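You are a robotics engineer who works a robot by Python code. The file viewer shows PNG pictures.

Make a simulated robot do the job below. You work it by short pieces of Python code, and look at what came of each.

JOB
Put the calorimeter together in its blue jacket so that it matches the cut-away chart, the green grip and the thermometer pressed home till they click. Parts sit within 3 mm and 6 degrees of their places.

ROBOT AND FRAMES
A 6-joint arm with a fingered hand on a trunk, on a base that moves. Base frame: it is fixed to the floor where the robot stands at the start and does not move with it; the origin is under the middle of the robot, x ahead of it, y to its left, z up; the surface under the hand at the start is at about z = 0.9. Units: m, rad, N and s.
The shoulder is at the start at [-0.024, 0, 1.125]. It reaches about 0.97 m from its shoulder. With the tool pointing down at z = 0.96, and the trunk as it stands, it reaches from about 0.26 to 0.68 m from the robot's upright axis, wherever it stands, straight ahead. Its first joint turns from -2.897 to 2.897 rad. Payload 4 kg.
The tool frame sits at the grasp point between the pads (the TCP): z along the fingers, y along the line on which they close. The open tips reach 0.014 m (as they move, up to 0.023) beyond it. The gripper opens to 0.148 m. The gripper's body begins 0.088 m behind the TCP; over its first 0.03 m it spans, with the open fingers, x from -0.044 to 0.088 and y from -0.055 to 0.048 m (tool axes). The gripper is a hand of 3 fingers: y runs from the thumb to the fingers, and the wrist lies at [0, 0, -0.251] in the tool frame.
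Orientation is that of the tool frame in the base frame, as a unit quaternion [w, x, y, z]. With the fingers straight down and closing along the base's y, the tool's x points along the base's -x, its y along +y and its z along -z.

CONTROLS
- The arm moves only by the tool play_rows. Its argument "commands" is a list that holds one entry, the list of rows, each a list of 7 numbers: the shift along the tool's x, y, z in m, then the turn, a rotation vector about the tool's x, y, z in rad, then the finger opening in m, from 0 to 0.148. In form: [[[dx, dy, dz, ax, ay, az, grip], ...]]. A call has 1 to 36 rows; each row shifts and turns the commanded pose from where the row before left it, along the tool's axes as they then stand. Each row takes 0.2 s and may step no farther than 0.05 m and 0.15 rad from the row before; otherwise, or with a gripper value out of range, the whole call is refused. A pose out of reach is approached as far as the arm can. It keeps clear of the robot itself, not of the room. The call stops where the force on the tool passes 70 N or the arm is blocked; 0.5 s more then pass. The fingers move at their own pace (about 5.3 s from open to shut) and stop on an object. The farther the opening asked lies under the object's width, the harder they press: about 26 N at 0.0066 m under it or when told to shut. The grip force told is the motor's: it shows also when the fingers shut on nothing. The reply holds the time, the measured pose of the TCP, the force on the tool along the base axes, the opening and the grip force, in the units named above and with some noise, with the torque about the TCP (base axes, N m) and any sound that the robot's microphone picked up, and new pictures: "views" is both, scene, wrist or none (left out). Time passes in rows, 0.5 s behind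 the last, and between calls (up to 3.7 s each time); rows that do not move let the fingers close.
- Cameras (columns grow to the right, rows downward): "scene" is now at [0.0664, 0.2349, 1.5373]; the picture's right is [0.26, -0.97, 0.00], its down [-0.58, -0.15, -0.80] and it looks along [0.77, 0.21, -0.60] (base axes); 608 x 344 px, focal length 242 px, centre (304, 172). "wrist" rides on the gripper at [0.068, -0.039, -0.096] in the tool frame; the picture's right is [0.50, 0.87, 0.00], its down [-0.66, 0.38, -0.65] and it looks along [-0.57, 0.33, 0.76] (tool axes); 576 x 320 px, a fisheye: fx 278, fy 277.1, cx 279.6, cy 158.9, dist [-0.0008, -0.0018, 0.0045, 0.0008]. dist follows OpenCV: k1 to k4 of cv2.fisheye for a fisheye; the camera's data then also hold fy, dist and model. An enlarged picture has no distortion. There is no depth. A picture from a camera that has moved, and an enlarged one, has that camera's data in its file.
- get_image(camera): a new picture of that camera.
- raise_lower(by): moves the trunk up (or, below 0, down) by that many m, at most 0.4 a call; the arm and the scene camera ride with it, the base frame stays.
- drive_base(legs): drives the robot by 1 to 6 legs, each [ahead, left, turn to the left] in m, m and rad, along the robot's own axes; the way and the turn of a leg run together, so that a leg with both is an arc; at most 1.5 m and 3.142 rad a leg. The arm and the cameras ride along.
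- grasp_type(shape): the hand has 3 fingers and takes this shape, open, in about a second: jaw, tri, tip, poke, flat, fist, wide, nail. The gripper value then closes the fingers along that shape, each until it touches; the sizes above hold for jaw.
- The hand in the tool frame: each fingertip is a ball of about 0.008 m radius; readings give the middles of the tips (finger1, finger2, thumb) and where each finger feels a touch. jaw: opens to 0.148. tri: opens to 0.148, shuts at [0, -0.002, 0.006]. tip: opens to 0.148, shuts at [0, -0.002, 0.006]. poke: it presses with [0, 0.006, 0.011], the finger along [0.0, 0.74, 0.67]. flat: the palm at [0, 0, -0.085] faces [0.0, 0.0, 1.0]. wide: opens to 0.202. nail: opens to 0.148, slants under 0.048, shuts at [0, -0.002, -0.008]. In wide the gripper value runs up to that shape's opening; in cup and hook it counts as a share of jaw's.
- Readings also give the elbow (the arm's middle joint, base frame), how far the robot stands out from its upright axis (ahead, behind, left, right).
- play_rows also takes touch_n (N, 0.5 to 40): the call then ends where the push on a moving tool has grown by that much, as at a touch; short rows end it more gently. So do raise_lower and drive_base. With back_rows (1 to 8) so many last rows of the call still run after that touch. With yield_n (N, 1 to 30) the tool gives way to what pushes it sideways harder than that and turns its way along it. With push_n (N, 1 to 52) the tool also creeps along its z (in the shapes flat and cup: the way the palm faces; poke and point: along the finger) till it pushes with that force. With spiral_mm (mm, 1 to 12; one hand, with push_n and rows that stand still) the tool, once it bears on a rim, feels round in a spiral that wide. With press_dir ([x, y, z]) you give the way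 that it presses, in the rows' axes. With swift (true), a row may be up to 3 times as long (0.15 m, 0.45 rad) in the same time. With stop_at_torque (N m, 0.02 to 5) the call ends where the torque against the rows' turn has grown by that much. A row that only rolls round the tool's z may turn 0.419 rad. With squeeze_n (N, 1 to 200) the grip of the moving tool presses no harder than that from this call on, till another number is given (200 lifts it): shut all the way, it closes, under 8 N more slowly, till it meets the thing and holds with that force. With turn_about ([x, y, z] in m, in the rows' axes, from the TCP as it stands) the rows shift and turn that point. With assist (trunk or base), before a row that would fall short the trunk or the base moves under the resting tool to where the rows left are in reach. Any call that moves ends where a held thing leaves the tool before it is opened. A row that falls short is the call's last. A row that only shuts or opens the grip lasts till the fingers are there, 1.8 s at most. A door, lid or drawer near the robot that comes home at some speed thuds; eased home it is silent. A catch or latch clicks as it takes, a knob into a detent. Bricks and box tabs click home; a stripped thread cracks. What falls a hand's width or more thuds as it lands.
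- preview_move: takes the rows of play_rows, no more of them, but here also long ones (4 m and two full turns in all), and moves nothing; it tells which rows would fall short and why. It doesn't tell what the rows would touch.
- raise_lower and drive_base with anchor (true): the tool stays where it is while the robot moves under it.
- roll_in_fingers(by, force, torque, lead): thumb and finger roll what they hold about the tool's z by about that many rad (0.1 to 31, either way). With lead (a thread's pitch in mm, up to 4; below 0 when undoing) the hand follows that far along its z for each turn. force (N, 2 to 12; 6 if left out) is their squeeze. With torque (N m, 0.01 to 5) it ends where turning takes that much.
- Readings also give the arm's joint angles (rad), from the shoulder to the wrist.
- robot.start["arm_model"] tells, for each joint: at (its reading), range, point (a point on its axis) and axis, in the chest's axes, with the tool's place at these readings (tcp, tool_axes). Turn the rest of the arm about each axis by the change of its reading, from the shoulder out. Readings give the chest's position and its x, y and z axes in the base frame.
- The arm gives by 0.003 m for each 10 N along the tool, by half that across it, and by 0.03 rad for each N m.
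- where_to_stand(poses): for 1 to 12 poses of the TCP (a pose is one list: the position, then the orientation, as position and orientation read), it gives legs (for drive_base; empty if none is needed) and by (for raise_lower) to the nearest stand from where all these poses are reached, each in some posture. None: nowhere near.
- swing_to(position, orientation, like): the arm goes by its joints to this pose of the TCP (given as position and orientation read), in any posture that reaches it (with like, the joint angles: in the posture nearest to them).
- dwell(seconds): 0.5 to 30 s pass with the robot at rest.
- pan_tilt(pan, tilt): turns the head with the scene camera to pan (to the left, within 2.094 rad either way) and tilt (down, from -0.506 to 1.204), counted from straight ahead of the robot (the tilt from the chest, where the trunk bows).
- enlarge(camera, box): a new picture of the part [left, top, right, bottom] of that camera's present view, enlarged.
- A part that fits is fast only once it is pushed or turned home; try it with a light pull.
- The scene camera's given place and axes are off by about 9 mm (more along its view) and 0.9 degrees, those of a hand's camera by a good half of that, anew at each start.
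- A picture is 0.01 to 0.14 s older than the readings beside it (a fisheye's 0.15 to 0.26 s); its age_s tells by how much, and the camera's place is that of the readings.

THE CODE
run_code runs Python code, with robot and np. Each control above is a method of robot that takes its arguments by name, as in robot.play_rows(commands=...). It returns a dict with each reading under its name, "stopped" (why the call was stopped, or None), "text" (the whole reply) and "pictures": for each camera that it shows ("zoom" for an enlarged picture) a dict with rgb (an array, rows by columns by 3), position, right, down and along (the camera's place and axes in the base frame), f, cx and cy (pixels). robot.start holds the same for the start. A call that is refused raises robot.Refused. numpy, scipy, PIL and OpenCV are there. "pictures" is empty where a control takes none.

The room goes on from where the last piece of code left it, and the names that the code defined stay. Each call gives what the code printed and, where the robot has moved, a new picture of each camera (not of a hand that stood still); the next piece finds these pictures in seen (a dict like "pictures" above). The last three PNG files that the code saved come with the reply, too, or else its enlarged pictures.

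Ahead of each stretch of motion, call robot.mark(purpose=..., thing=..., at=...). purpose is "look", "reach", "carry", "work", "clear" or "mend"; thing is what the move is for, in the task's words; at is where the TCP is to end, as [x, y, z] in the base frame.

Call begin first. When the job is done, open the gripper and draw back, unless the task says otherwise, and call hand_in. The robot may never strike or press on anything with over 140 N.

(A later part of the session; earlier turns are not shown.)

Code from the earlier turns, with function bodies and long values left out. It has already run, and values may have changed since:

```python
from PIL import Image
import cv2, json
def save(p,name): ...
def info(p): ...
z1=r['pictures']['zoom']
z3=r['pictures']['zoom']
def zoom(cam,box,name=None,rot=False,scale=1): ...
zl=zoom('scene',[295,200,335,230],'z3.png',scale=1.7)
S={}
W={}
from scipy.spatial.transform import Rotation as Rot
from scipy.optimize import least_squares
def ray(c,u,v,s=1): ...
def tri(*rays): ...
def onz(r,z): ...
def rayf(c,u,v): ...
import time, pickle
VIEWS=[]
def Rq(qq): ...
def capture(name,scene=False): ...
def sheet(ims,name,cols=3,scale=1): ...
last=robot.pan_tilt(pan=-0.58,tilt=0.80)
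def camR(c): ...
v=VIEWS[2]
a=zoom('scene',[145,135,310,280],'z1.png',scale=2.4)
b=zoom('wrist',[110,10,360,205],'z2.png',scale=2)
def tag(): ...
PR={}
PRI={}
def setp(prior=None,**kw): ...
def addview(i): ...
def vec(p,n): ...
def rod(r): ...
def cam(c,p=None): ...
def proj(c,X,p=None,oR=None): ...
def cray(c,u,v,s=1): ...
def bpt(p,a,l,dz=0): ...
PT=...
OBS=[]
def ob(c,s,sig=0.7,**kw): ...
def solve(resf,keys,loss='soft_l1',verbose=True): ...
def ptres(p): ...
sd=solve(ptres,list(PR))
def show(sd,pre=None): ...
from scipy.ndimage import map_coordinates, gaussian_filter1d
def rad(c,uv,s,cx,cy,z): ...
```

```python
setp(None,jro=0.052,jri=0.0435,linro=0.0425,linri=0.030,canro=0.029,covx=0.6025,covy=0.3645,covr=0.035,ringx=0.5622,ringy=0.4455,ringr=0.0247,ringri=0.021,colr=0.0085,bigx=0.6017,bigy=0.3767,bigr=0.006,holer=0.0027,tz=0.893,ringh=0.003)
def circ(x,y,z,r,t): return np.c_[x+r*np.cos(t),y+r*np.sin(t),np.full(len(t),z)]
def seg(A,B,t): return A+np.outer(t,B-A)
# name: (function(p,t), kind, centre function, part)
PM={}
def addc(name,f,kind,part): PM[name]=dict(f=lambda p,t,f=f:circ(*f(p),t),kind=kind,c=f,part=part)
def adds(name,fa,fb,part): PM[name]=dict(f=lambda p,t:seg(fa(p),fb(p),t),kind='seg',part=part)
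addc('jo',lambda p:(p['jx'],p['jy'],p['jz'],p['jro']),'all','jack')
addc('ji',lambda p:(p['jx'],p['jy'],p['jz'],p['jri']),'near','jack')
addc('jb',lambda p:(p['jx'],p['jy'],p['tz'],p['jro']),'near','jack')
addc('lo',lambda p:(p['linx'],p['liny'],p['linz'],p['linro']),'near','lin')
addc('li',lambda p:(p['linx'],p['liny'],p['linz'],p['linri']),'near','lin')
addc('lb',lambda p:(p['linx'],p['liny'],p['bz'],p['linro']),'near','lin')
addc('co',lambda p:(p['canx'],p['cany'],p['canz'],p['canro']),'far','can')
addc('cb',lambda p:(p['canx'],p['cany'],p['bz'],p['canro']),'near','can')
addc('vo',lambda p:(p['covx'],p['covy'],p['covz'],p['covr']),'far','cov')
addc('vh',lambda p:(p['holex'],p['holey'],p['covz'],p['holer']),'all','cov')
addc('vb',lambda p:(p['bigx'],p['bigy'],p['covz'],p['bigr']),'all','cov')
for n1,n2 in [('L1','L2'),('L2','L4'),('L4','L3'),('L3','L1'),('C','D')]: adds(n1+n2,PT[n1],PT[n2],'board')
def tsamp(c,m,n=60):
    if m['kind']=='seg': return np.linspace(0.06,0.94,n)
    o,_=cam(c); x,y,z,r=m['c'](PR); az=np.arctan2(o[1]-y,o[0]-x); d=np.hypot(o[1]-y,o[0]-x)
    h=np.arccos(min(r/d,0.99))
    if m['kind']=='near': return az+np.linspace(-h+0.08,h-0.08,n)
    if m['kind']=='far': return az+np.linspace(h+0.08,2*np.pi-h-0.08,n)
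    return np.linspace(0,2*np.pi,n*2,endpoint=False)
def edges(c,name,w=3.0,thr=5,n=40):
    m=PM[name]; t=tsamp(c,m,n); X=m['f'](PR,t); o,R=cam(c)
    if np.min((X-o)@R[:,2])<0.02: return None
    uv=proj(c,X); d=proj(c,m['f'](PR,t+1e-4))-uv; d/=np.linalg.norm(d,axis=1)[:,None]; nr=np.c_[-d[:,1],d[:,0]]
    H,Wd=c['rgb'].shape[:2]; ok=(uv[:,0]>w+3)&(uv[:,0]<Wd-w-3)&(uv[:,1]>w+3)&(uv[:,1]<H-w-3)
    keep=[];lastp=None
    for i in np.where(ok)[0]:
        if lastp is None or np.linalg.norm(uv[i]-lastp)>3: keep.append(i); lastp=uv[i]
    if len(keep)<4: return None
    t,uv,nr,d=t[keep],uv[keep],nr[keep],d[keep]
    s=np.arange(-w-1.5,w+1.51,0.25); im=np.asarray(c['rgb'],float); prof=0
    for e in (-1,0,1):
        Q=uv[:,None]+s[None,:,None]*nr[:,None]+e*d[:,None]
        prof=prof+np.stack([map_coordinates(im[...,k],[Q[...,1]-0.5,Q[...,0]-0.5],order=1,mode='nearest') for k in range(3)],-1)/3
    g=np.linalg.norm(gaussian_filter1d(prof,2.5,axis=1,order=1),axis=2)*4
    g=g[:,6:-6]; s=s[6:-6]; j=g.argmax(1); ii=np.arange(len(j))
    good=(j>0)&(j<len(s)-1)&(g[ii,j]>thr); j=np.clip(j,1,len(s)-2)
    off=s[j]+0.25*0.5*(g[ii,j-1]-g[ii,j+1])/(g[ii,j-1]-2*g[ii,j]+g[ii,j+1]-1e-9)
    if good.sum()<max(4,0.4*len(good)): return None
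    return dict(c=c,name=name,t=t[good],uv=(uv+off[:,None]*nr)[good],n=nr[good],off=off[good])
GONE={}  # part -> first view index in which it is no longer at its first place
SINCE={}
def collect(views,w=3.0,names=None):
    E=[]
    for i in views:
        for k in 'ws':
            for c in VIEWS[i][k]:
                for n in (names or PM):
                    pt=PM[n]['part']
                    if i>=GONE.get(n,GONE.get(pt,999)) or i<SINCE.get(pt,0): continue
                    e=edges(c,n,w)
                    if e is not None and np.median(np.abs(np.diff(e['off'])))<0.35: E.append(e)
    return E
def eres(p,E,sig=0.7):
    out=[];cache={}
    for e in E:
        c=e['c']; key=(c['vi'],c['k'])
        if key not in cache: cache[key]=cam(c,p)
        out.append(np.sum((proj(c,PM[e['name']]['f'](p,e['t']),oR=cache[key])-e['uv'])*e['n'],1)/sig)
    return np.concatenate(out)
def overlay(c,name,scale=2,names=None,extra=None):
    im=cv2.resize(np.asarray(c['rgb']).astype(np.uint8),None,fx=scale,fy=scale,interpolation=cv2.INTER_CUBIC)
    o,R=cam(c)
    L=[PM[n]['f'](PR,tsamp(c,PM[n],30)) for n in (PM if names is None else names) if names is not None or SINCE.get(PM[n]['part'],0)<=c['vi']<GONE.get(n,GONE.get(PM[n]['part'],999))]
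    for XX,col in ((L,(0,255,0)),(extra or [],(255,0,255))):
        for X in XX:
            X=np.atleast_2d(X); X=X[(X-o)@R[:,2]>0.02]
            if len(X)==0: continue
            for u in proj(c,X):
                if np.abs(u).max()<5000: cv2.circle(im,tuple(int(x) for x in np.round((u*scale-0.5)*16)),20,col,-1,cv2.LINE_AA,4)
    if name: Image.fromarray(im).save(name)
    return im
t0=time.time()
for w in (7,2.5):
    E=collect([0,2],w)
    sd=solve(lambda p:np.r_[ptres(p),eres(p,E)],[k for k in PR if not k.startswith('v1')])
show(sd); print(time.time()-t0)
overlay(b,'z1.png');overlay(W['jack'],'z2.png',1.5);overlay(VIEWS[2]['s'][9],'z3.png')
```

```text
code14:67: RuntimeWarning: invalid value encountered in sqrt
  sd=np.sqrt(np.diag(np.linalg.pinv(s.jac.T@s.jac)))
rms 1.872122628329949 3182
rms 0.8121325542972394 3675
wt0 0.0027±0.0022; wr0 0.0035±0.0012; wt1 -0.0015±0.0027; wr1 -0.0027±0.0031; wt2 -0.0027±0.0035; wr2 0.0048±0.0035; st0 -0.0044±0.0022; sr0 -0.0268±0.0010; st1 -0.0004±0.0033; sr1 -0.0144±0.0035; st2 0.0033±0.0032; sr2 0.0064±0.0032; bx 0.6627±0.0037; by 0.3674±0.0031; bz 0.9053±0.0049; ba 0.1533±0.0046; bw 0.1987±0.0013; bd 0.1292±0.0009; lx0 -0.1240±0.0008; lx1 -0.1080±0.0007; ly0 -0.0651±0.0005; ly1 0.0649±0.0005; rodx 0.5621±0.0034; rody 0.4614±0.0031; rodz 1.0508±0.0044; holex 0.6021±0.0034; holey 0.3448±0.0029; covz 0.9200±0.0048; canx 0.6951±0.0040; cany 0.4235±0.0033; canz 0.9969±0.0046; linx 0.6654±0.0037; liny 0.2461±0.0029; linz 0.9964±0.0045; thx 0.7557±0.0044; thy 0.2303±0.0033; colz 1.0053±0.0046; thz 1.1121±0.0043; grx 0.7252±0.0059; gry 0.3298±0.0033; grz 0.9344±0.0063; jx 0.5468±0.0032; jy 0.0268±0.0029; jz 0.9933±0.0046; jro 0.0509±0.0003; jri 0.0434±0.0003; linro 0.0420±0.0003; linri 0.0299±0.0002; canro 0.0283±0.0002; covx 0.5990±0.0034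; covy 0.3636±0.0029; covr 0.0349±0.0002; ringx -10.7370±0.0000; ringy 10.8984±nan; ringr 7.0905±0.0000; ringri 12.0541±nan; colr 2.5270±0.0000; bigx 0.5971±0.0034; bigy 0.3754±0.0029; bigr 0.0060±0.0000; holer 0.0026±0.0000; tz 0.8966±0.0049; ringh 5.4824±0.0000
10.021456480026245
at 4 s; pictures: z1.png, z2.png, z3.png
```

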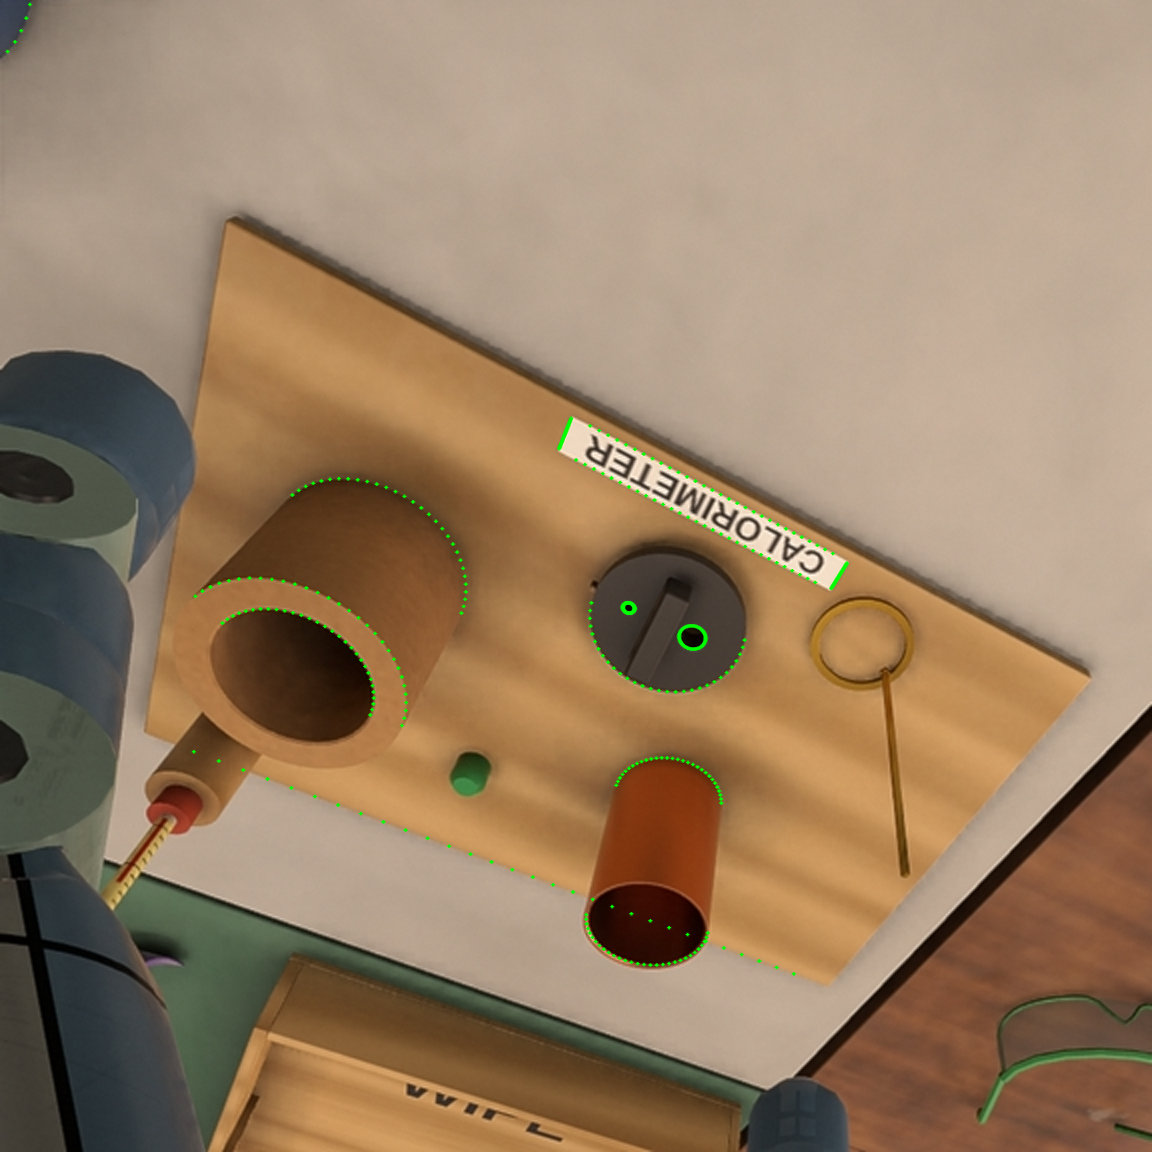

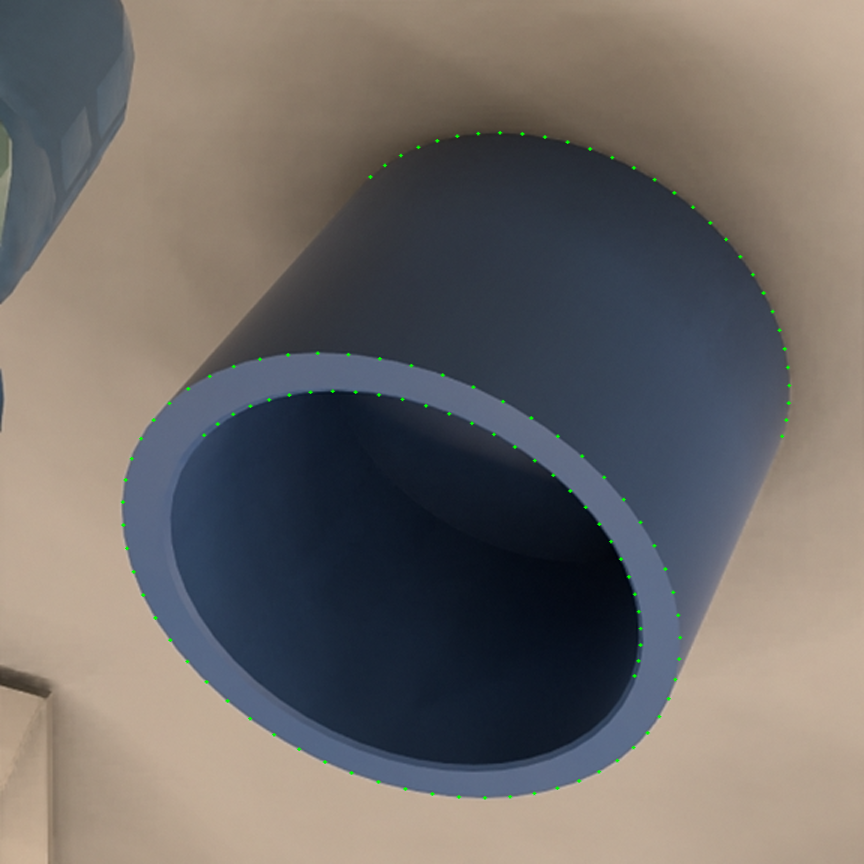

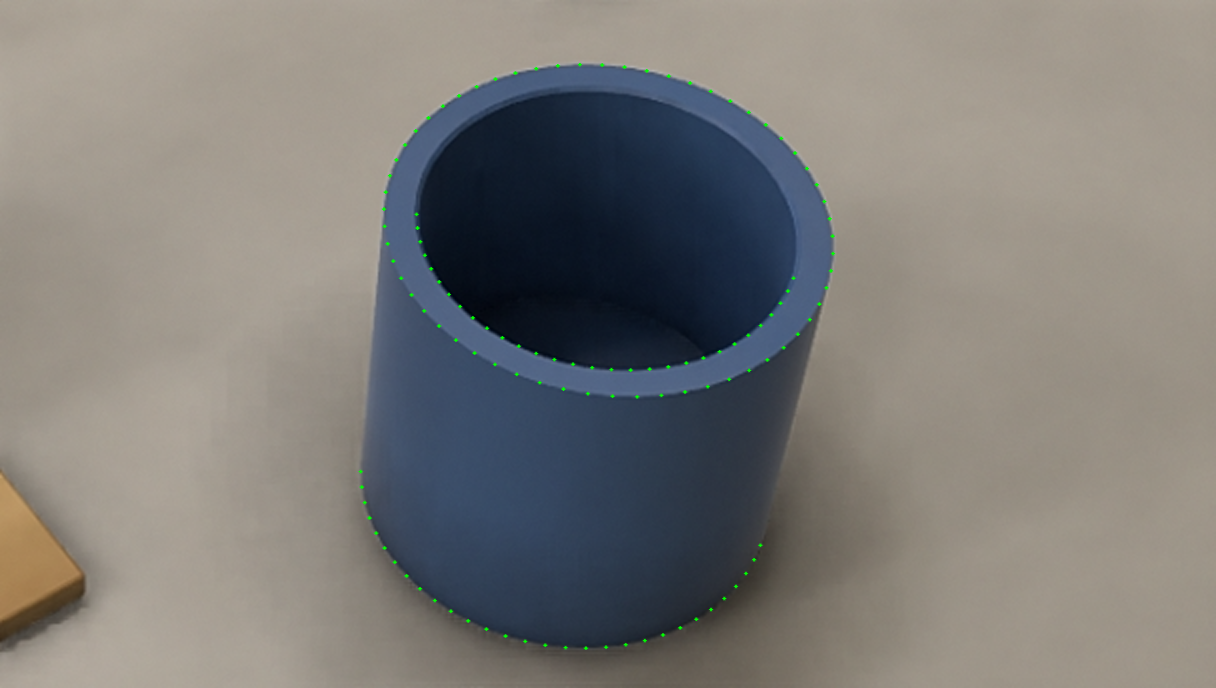

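```python
setp(None,ringx=0.558,ringy=0.4437,ringr=0.0247,ringri=0.021,colr=0.0085,ringh=0.003)
Hc=cv2.getPerspectiveTransform(np.float32([(101,728),(462,829),(665,559),(267,467)]),np.float32([(-51,0),(51,0),(51,97),(-51,97)]))
for n,pts in dict(liner=[(169,681),(471,762),(331,428),(665,502)],can=[(229,666),(442,722),(403,403),(636,454),(247,660)],ring=[(251,662),(434,710),(258,652)],cover=[(398,373),(682,434),(381,398),(666,458),(411,424),(606,470)],handle=[(565,351),(613,361)],collar=[(485,346),(548,359),(457,385),(521,399),(442,422),(490,433)],bulb=[(312,632),(334,638)],grip=[(712,223),(791,237),(669,282),(747,297)],rod=[(699,290),(716,293)]).items():
    print(n,np.round(cv2.perspectiveTransform(np.float32([pts]),Hc)[0],1).tolist())
zf=zoom('scene',[175,85,300,240],'z1.png',scale=2.6)
zf2=zoom('wrist',[400,35,500,175],'z2.png',scale=1.5)
zf3=zoom('wrist',[235,215,315,320],'z3.png',scale=1.5)
```

```text
liner [[-41.5, 21.799999237060547], [42.0, 21.899999618530273], [-41.79999923706055, 113.0], [42.29999923706055, 113.0999984741211]]
can [[-29.299999237060547, 31.899999618530273], [29.100000381469727, 32.0], [-29.100000381469727, 125.0], [29.0, 124.80000305175781], [-25.899999618530273, 35.400001525878906]]
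ring [[-24.600000381469727, 35.0], [25.399999618530273, 35.099998474121094], [-24.5, 38.79999923706055]]
cover [[-34.70000076293945, 133.3000030517578], [35.5, 133.10000610351562], [-34.79999923706055, 125.0], [35.79999923706055, 125.5], [-24.200000762939453, 119.4000015258789], [25.100000381469727, 118.5]]
handle [[-1.2999999523162842, 149.3000030517578], [10.300000190734863, 149.3000030517578]]
collar [[-19.299999237060547, 146.1999969482422], [-3.700000047683716, 146.10000610351562], [-19.700000762939453, 133.5], [-3.5999999046325684, 133.3000030517578], [-17.5, 121.9000015258789], [-5.300000190734863, 121.80000305175781]]
bulb [[-14.899999618530273, 49.5], [-8.899999618530273, 49.400001525878906]]
grip [[10.699999809265137, 191.3000030517578], [28.5, 191.3000030517578], [10.399999618530273, 173.60000610351562], [28.399999618530273, 173.60000610351562]]
rod [[17.700000762939453, 173.0], [21.600000381469727, 173.10000610351562]]
at 4 s; pictures: z1.png, z2.png, z3.png
```

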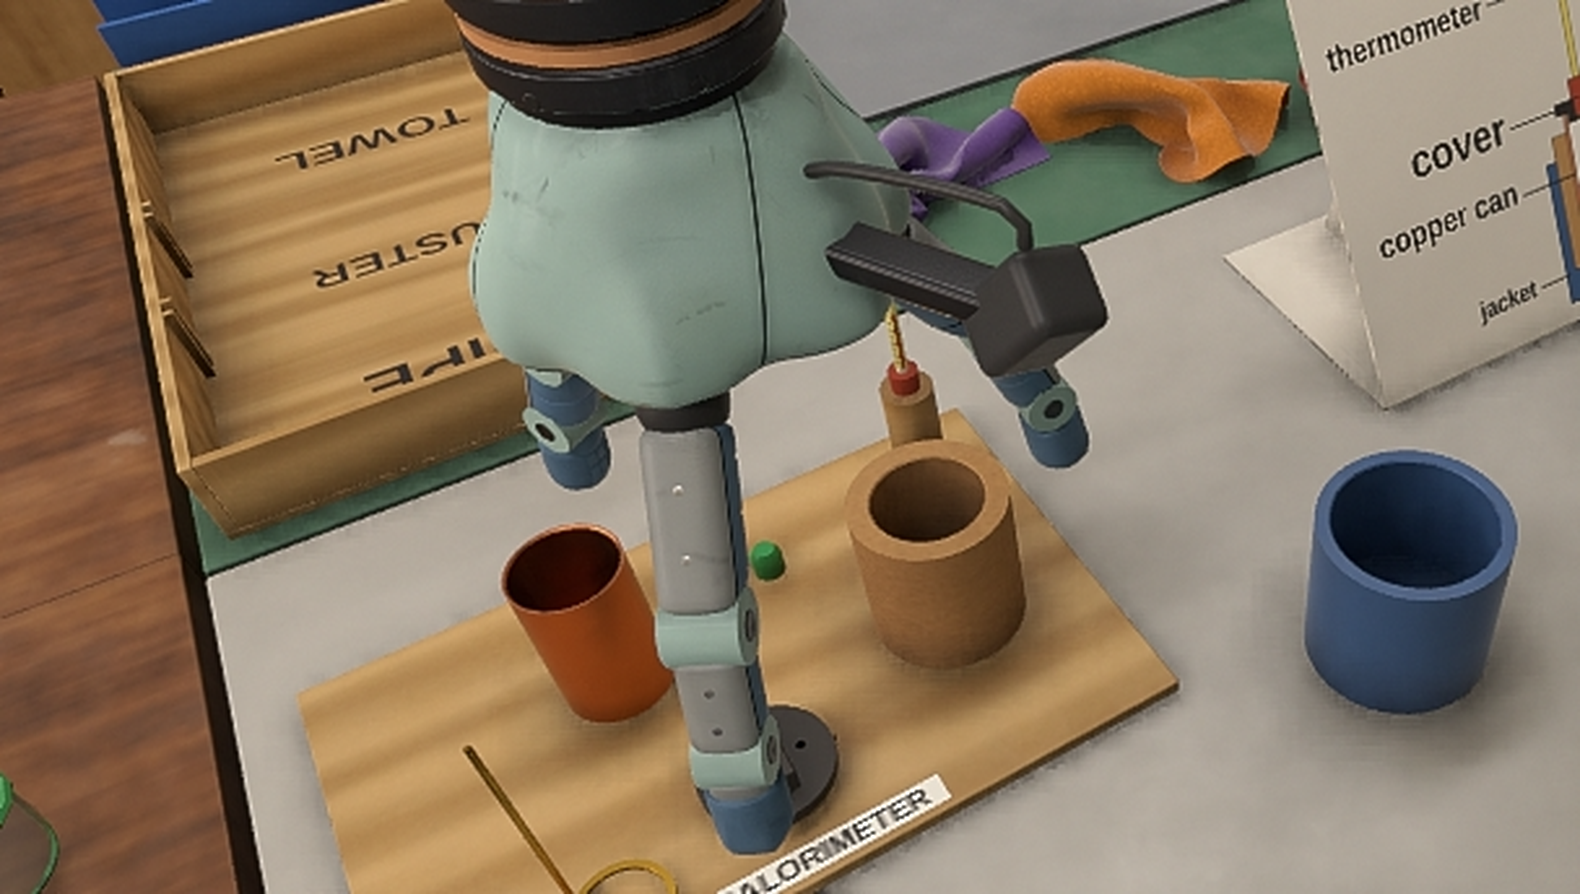

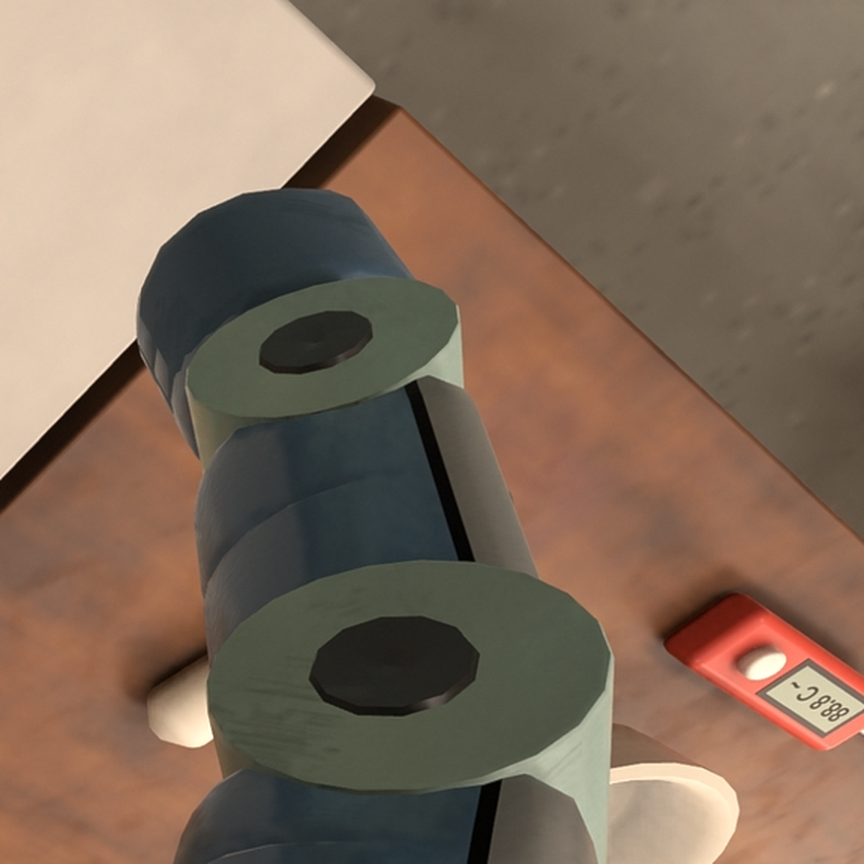

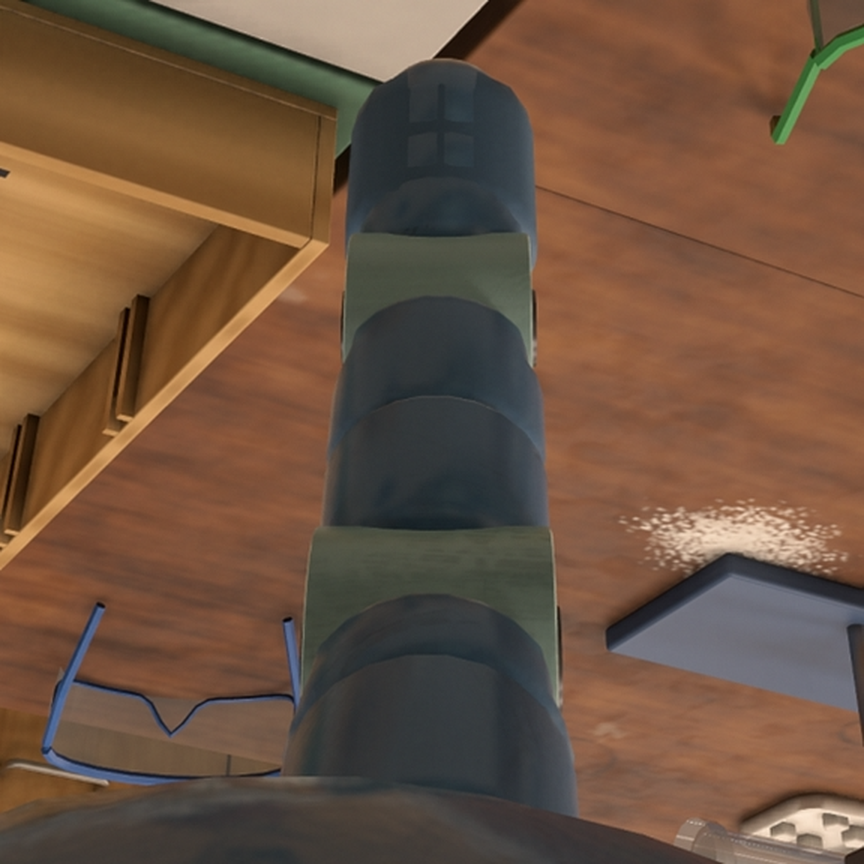

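```python
R_DOWN=np.diag([-1.,1,-1])
def Ryaw(deg): return Rot.from_euler('z',deg,degrees=True).as_matrix()@R_DOWN
def pose(r=None):
    r=r or last; return np.array(r['position']),Rq(r['orientation'])
def yawof(R): M=R@R_DOWN.T; return np.degrees(np.arctan2(M[1,0],M[0,0]))
def bez(pts,rc):
    pts=[np.array(p,float) for p in pts]; out=[pts[0]]
    for i in range(1,len(pts)-1):
        A,B,C=pts[i-1:i+2]; la,lc=np.linalg.norm(A-B),np.linalg.norm(C-B)
        r=rc[i-1] if hasattr(rc,'__len__') else rc
        ra=min(r,la*(1 if i==1 else .5)); rb=min(r,lc*(1 if i==len(pts)-2 else .5))
        p0=B+(A-B)/la*ra; p2=B+(C-B)/lc*rb
        for t in np.linspace(0,1,15): out.append((1-t)**2*p0+2*t*(1-t)*B+t*t*p2)
    out.append(pts[-1]); return np.array(out)
def plan(p0,R0,way,R1,grip,step=0.03,rc=0.04,turn=(0,1),n=None,rstep=0.14,yawdir=None):
    C=bez([p0]+list(way),rc); s=np.r_[0,np.cumsum(np.linalg.norm(np.diff(C,axis=0),axis=1))]; L=s[-1]
    rv=Rot.from_matrix(R1@R0.T).as_rotvec()
    if yawdir and rv[2]*yawdir<0: rv=rv*(1-2*np.pi/np.linalg.norm(rv))
    N=n or 2
    while True:
        k=np.arange(N)+0.5; ramp=min(3.0,N/2); w=np.minimum(1,np.minimum(k,N-k)/ramp); u=np.r_[0,np.cumsum(w)]/w.sum()
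        tt=np.clip((np.arange(N+1)/N-turn[0])/(turn[1]-turn[0]),0,1); e=0.15
        f=np.where(tt<e,tt**2/(2*e),np.where(tt>1-e,1-e-(1-tt)**2/(2*e),tt-e/2))/(1-e)
        if n or (np.diff(u).max()*L<=step and np.diff(f).max()*np.linalg.norm(rv)<=rstep): break
        N+=1
    Ps=np.c_[[np.interp(u*L,s,C[:,j]) for j in range(3)]].T; Rs=[rod(rv*x)@R0 for x in f]
    rows=[]
    for i in range(N):
        g=grip((i+1)/N) if callable(grip) else grip
        rows.append([*map(float,Rs[i].T@(Ps[i+1]-Ps[i])),*map(float,Rot.from_matrix(Rs[i].T@Rs[i+1]).as_rotvec()),float(g)])
    return rows,Ps,Rs
LOG=[]
def brief(r):
    p,R=pose(r)
    skip=('t:','position','orientation','shape','elbow','stands out','chest axes','head pan','robot x')
    print('t',r['t'],'pos',p,'yaw %.1f'%yawof(R),'zaxis',R[:,2],'stopped',r['stopped'])
    print('\n'.join(l for l in r['text'].split('\n') if not l.startswith(skip)))
def play(rows,**kw):
    global last
    last=robot.play_rows(commands=[rows],**kw); LOG.append((rows,kw,last)); brief(last); return last
p0,R0=pose()
tgt=[0.666,0.246,1.045]
rows,Ps,Rs=plan(p0,R0,[[0.64,0.255,1.10],tgt],Ryaw(40),0.108,rc=0.06)
pv=robot.preview_move(commands=[rows]); print(len(rows),pv['text'])
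```

```text
14 every row is in reach
fingertips at the last pose, as now bent (base frame): [[0.585, 0.231, 1.039], [0.694, 0.322, 1.039], [0.718, 0.183, 1.039]]
at 4 s; pictures: scene, wrist
```

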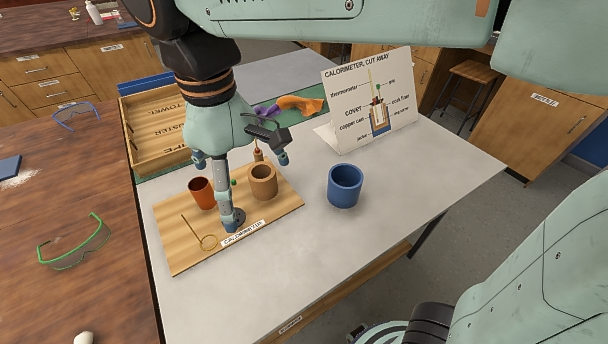

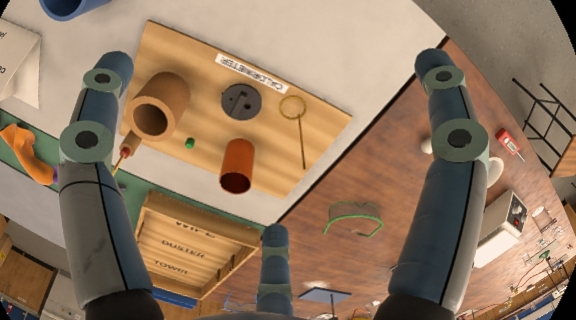

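```python
robot.mark(purpose='reach',thing='cork liner',at=[0.666,0.246,1.005])
play(rows)
v=capture('above liner'); v['s'].append(zoom('scene',[215,130,375,245],'z2.png',scale=2)); 
v['w'].append(zoom('wrist',[150,0,410,220],'z1.png',scale=1.5))
tag(); addview(3)
c=v['w'][0]; print(v['R'].T@(c['position']-v['pos']))
overlay(v['w'][-1],'z1.png')
```

```text
t 7.2 pos [0.6655 0.2458 1.0431] yaw 40.0 zaxis [-0.0019 -0.0007 -1.    ] stopped None
wrist_force: [0.2, -0.3, 0.2]
torque: [-0.02, -0.02, 0.0]
gripper_width: 0.1053
finger_force: 0.2
fingertips: [[0.0525, 0.0314, 0.0069], [-0.0535, 0.0315, 0.0057], [-0.0001, -0.062, 0.0051]]
joint angles: [-0.019, 0.438, 0.0, 1.477, -0.003, 1.093, -2.103]
joints allow a turn about the tool's z of: [5.061, -0.873]
trunk travel left (down, up): [-0.275, 0.042]
chest position: [0.0848, 0.1506, 1.1292]
captured above liner 6.7 s
[ 0.0681 -0.0398 -0.0965]
at 7 s; pictures: scene, wrist, z2.png, z1.png
```

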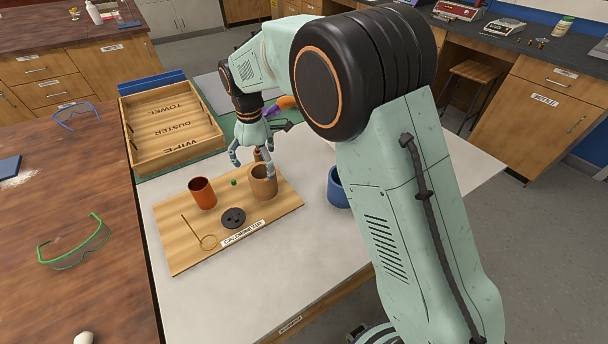

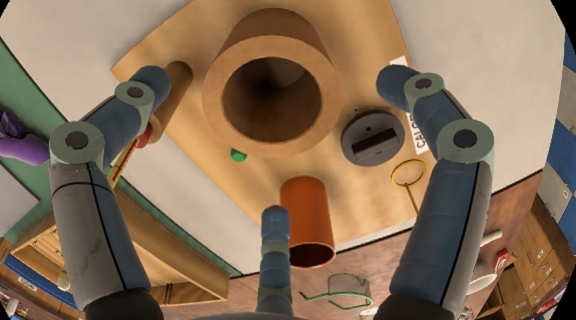

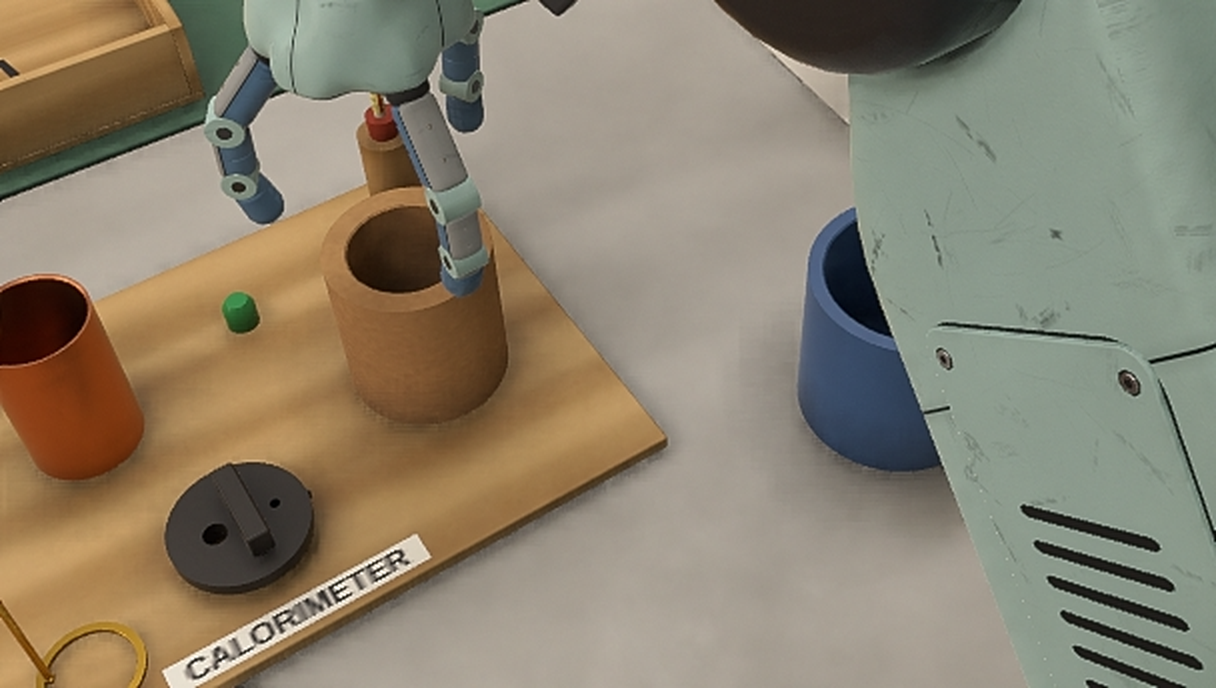

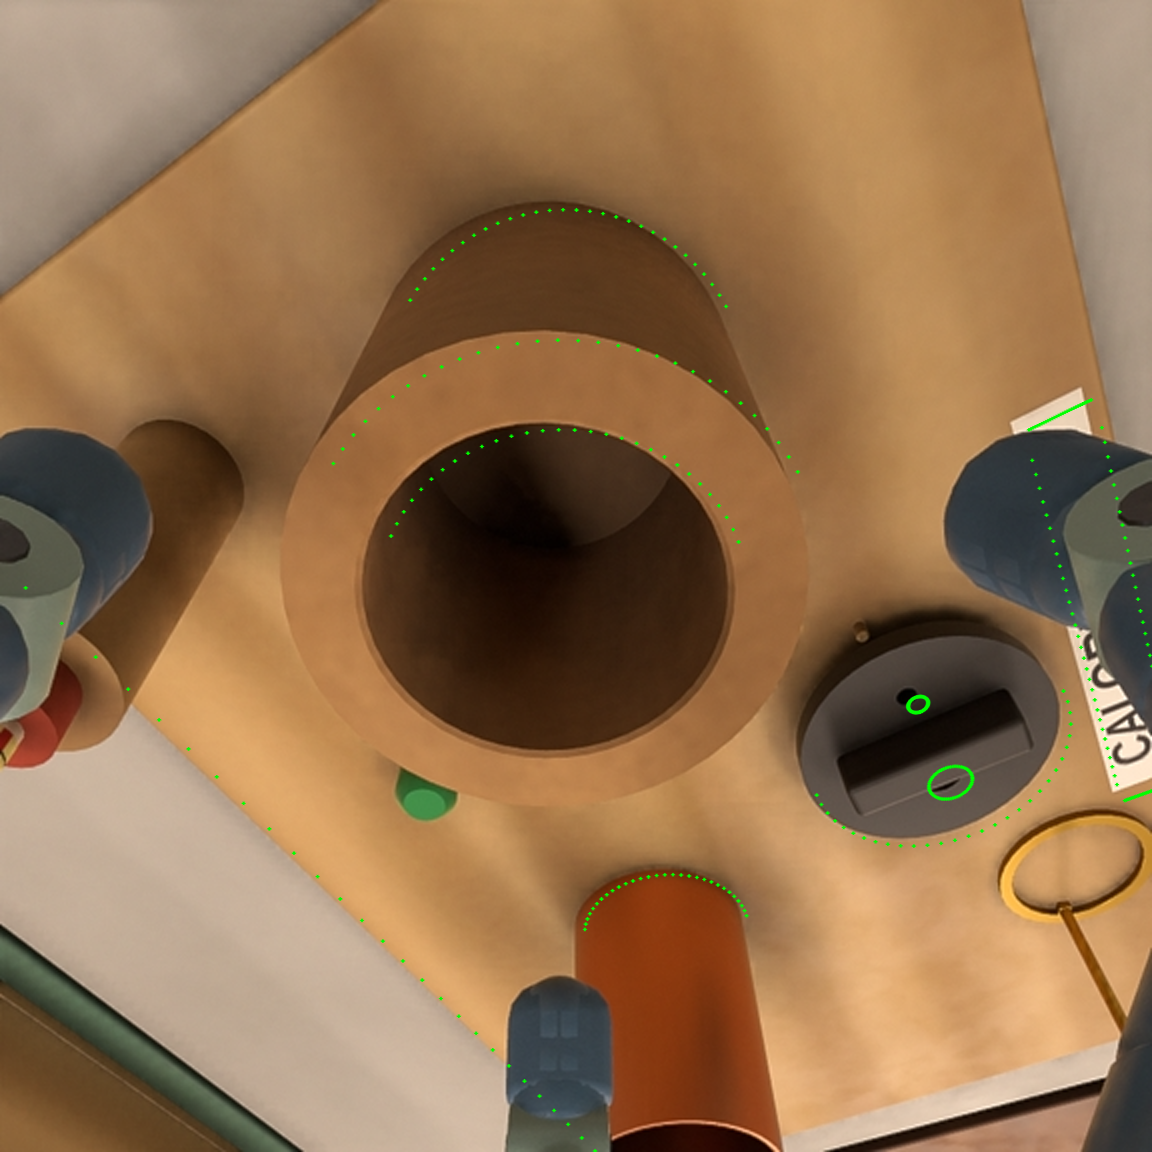

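```python
c3=VIEWS[3]['w'][-1]
ob(c3,2,1.0,hole=(906,696),L3=(1011,421),L4=(1081,388),L1=(1113,792),grip=(423,803),rodbase=(1064,909))
addc('lo',lambda p:(p['linx'],p['liny'],p['linz'],p['linro']),'all','lin')
addc('ro',lambda p:(p['ringx'],p['ringy'],p['bz']+0.004,p['ringr']),'far','stir')
PT['rodbase']=lambda p:np.array([p['rodx'],p['rody'],p['bz']+0.004])
setp(None,canro=0.029,canz=PR['bz']+0.093)
class Spy(dict):
    def __getitem__(s,k): s.used.add(k); return dict.__getitem__(s,k)
def used(resf):
    sp=Spy(PR); sp.used=set(); resf(sp); return [k for k in PR if k in sp.used]
E=[e for e in E if PM[e['name']]['part']!='can']
f=lambda p:np.r_[ptres(p),eres(p,E)]
sd=solve(f,used(f))
X=[onz(cray(W['stir'],*uv,1.75),PR['bz']+0.004) for uv in [(556,205),(815,183),(700,106),(665,282)]]
setp(None,ringx=np.mean(X,0)[0],ringy=np.mean(X,0)[1])
for w in (4,2):
    E=collect([0,2,3],w)
    sd=solve(f,used(f))
show(sd); show(sd,('v0wt','v2wt','v3wt','v0wr','v2wr','v3wr'))
overlay(c3,'z1.png'); overlay(W['stir'],'z2.png')
```

```text
rms 0.6692479886832575 3188
rms 1.165917019799299 4701
rms 0.7050815452918396 5255
wt0 -0.0000±0.0018; wr0 0.0022±0.0010; wt1 -0.0001±0.0024; wr1 -0.0007±0.0023; wt2 -0.0017±0.0031; wr2 0.0034±0.0026; st0 -0.0050±0.0017; sr0 -0.0258±0.0008; st1 -0.0024±0.0029; sr1 -0.0150±0.0025; st2 0.0028±0.0030; sr2 0.0037±0.0023; bx 0.6678±0.0019; by 0.3684±0.0018; bz 0.9034±0.0037; ba 0.1579±0.0033; bw 0.2001±0.0008; bd 0.1302±0.0005; lx0 -0.1251±0.0005; lx1 -0.1090±0.0004; ly0 -0.0654±0.0003; ly1 0.0657±0.0003; rodx 0.5656±0.0017; rody 0.4627±0.0016; rodz 1.0501±0.0036; holex 0.6067±0.0018; holey 0.3456±0.0017; covz 0.9183±0.0037; canx 0.7005±0.0020; cany 0.4248±0.0018; canz 0.9972±0.0037; linx 0.6712±0.0020; liny 0.2465±0.0019; linz 0.9950±0.0037; thx 0.7622±0.0026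; thy 0.2309±0.0021; colz 1.0039±0.0038; thz 1.1115±0.0037; grx 0.7437±0.0023; gry 0.3324±0.0020; grz 0.9204±0.0038; jx 0.5523±0.0020; jy 0.0250±0.0021; jz 0.9917±0.0037; jro 0.0513±0.0002; jri 0.0438±0.0002; linro 0.0426±0.0002; linri 0.0302±0.0001; canro 0.0288±0.0001; covx 0.6035±0.0018; covy 0.3644±0.0017; covr 0.0352±0.0001; ringx 0.5619±0.0017; ringy 0.4449±0.0016; ringr 0.0242±0.0001; bigx 0.6015±0.0018; bigy 0.3763±0.0016; bigr 0.0060±0.0000; holer 0.0026±0.0000; tz 0.8944±0.0038
v0wt0 -0.0005±0.0008; v0wr0 -0.0009±0.0012; v0wt1 -0.0007±0.0009; v0wr1 -0.0010±0.0009; v0wt2 0.0014±0.0008; v0wr2 0.0017±0.0009; v2wt0 -0.0000±0.0008; v2wr0 -0.0033±0.0012; v2wt1 0.0013±0.0010; v2wr1 0.0006±0.0009; v2wt2 -0.0002±0.0007; v2wr2 0.0001±0.0008; v3wt0 0.0005±0.0010; v3wr0 0.0065±0.0012; v3wt1 -0.0001±0.0009; v3wr1 0.0050±0.0010; v3wt2 -0.0009±0.0009; v3wr2 -0.0023±0.0009
at 7 s; pictures: z1.png, z2.png
```

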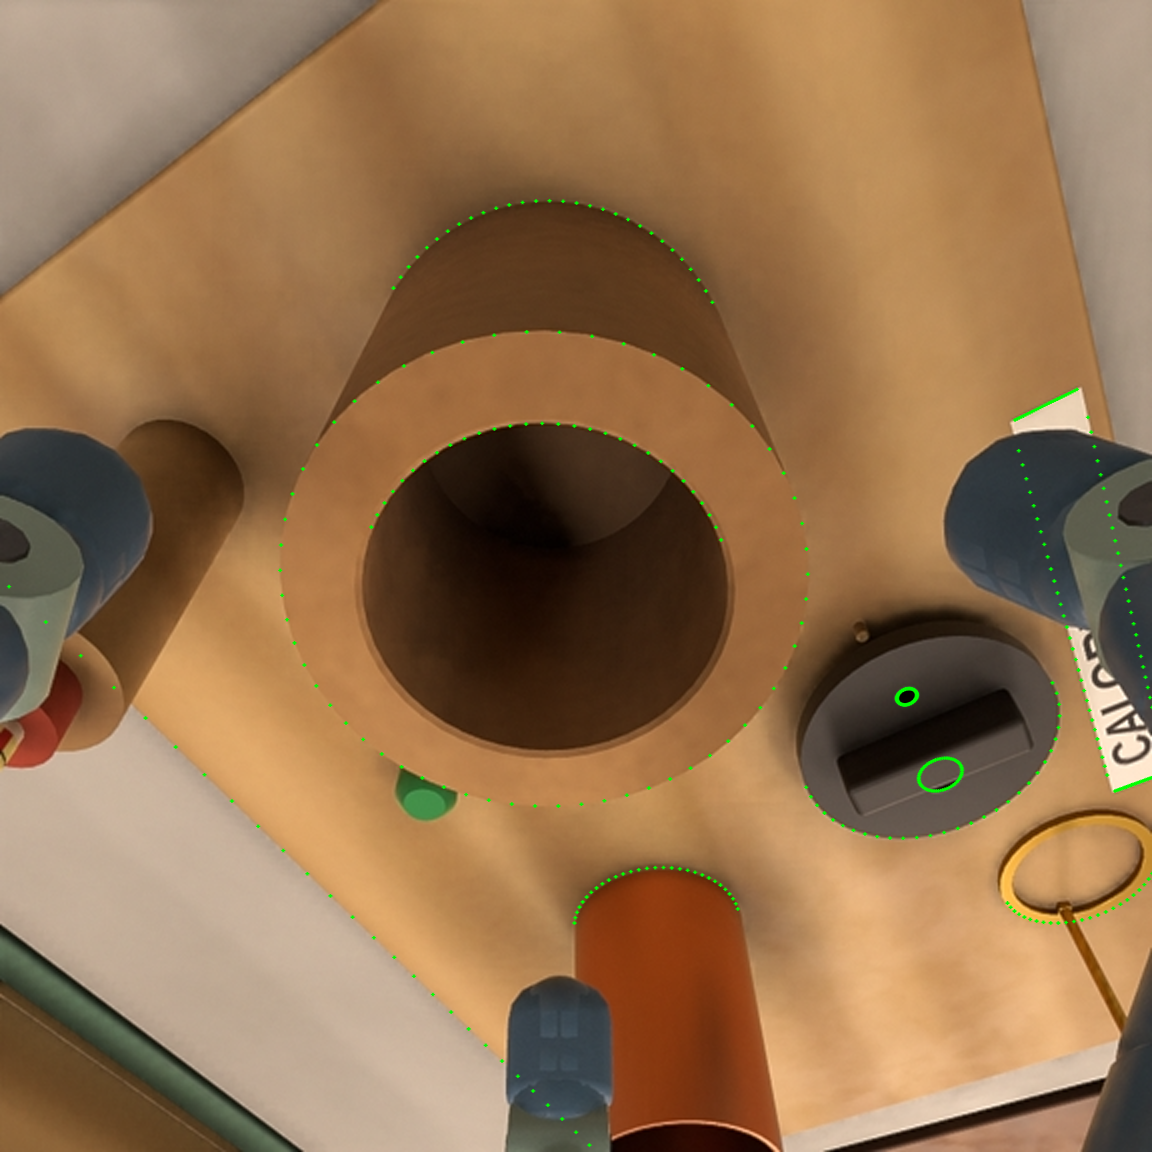

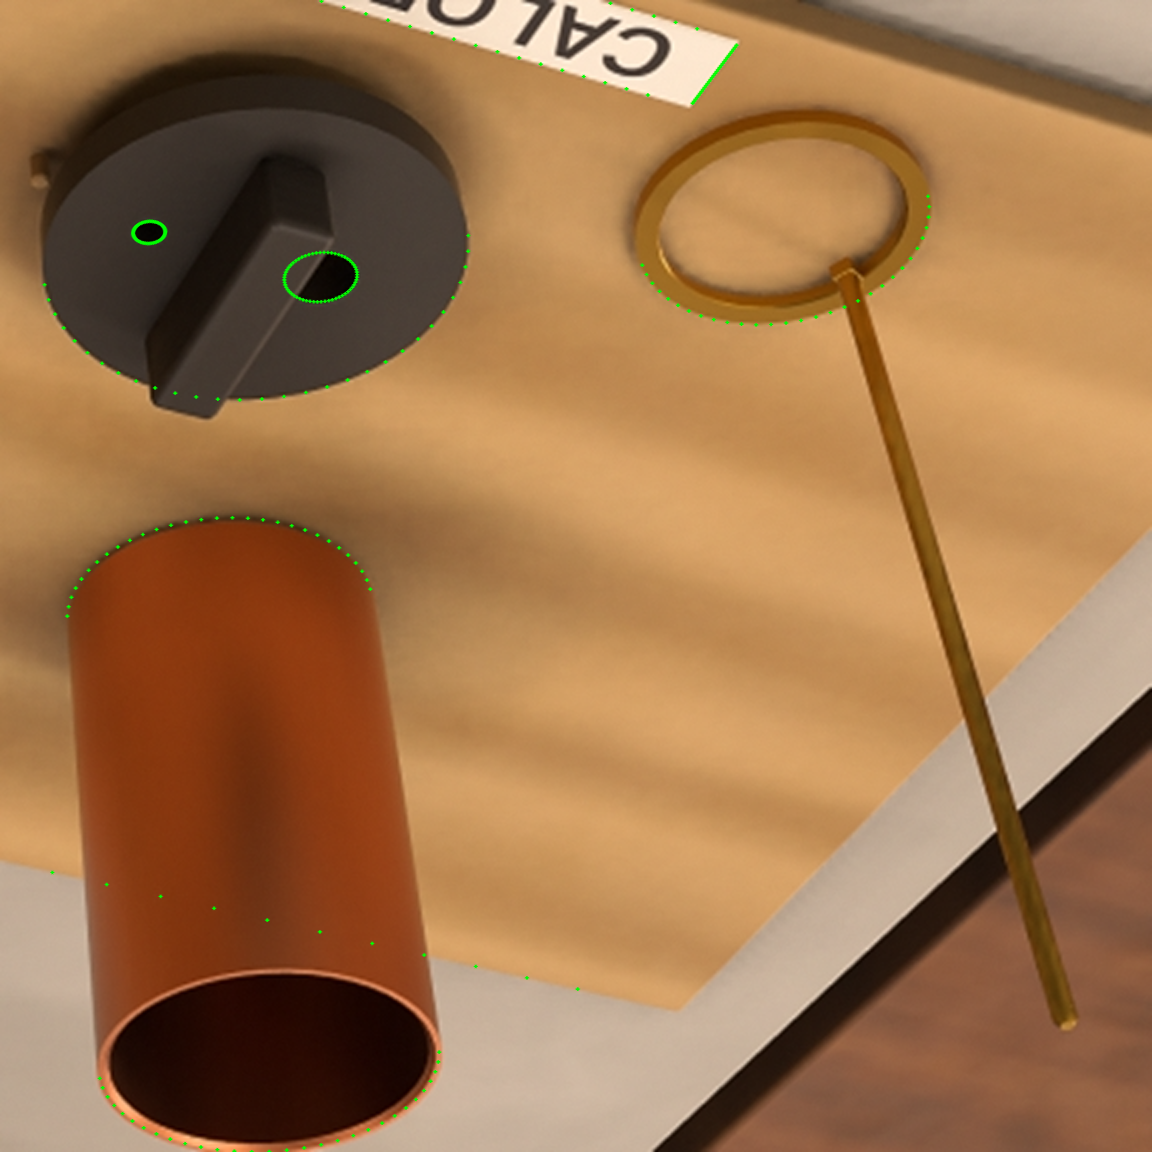

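```python
def addview(i):
    for k,(st,sr) in {'w':(0.0012,0.004),'s':(0.001,0.001)}.items():
        for j in range(3):
            for n,sg in ((f'v{i}{k}t{j}',st),(f'v{i}{k}r{j}',sr)):
                PR.setdefault(n,0.0); PRI[n]=(0.0,sg)
for i in range(4): addview(i)
CT=np.array([0.068,-0.0392,-0.096]); CR=VIEWS[0]['R'].T@camR(VIEWS[0]['w'][0])
def mount(p): return CT+CR@vec(p,'wt'),CR@rod(vec(p,'wr'))
def toolpose(i,p=None):
    p=p or PR; o,R=cam(VIEWS[i]['w'][0],p); t,Rm=mount(p); Rt=R@Rm.T; return o-Rt@t,Rt
def sph(o,C,r,t,up):
    d=C-o; L=np.linalg.norm(d); d=d/L; e1=up-d*(up@d); e1/=np.linalg.norm(e1); e2=np.cross(d,e1)
    return C-d*r*r/L+r*np.sqrt(1-r*r/L/L)*(np.outer(np.cos(t),e1)+np.outer(np.sin(t),e2))
def tipsX(c,r=0.008):
    i=c['vi']; T,Rt=toolpose(i); o,_=cam(c)
    return [sph(o,T+Rt@np.array(f),r,np.linspace(0,6.28,30),Rt[:,2]) for f in VIEWS[i]['read']['fingertips']]
v=VIEWS[3]
n0=len(v['w'])
v['w']+=[zoom('wrist',[112,52,182,122]),zoom('wrist',[250,195,300,245]),zoom('wrist',[368,52,438,122])]
v['s'].append(zoom('scene',[222,128,288,184])); tag()
sheet([overlay(c,None,1,names=[],extra=tipsX(c)) for c in v['w'][n0:]]+[overlay(c,None,1,names=[],extra=tipsX(c)) for c in [VIEWS[2]['w'][j] for j in (0,3,4)]],'z1.png',scale=0.85)
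c=v['s'][-1]; overlay(c,'z2.png',2.4,names=[],extra=tipsX(c));
```

```text
at 7 s; pictures: z1.png, z2.png
```

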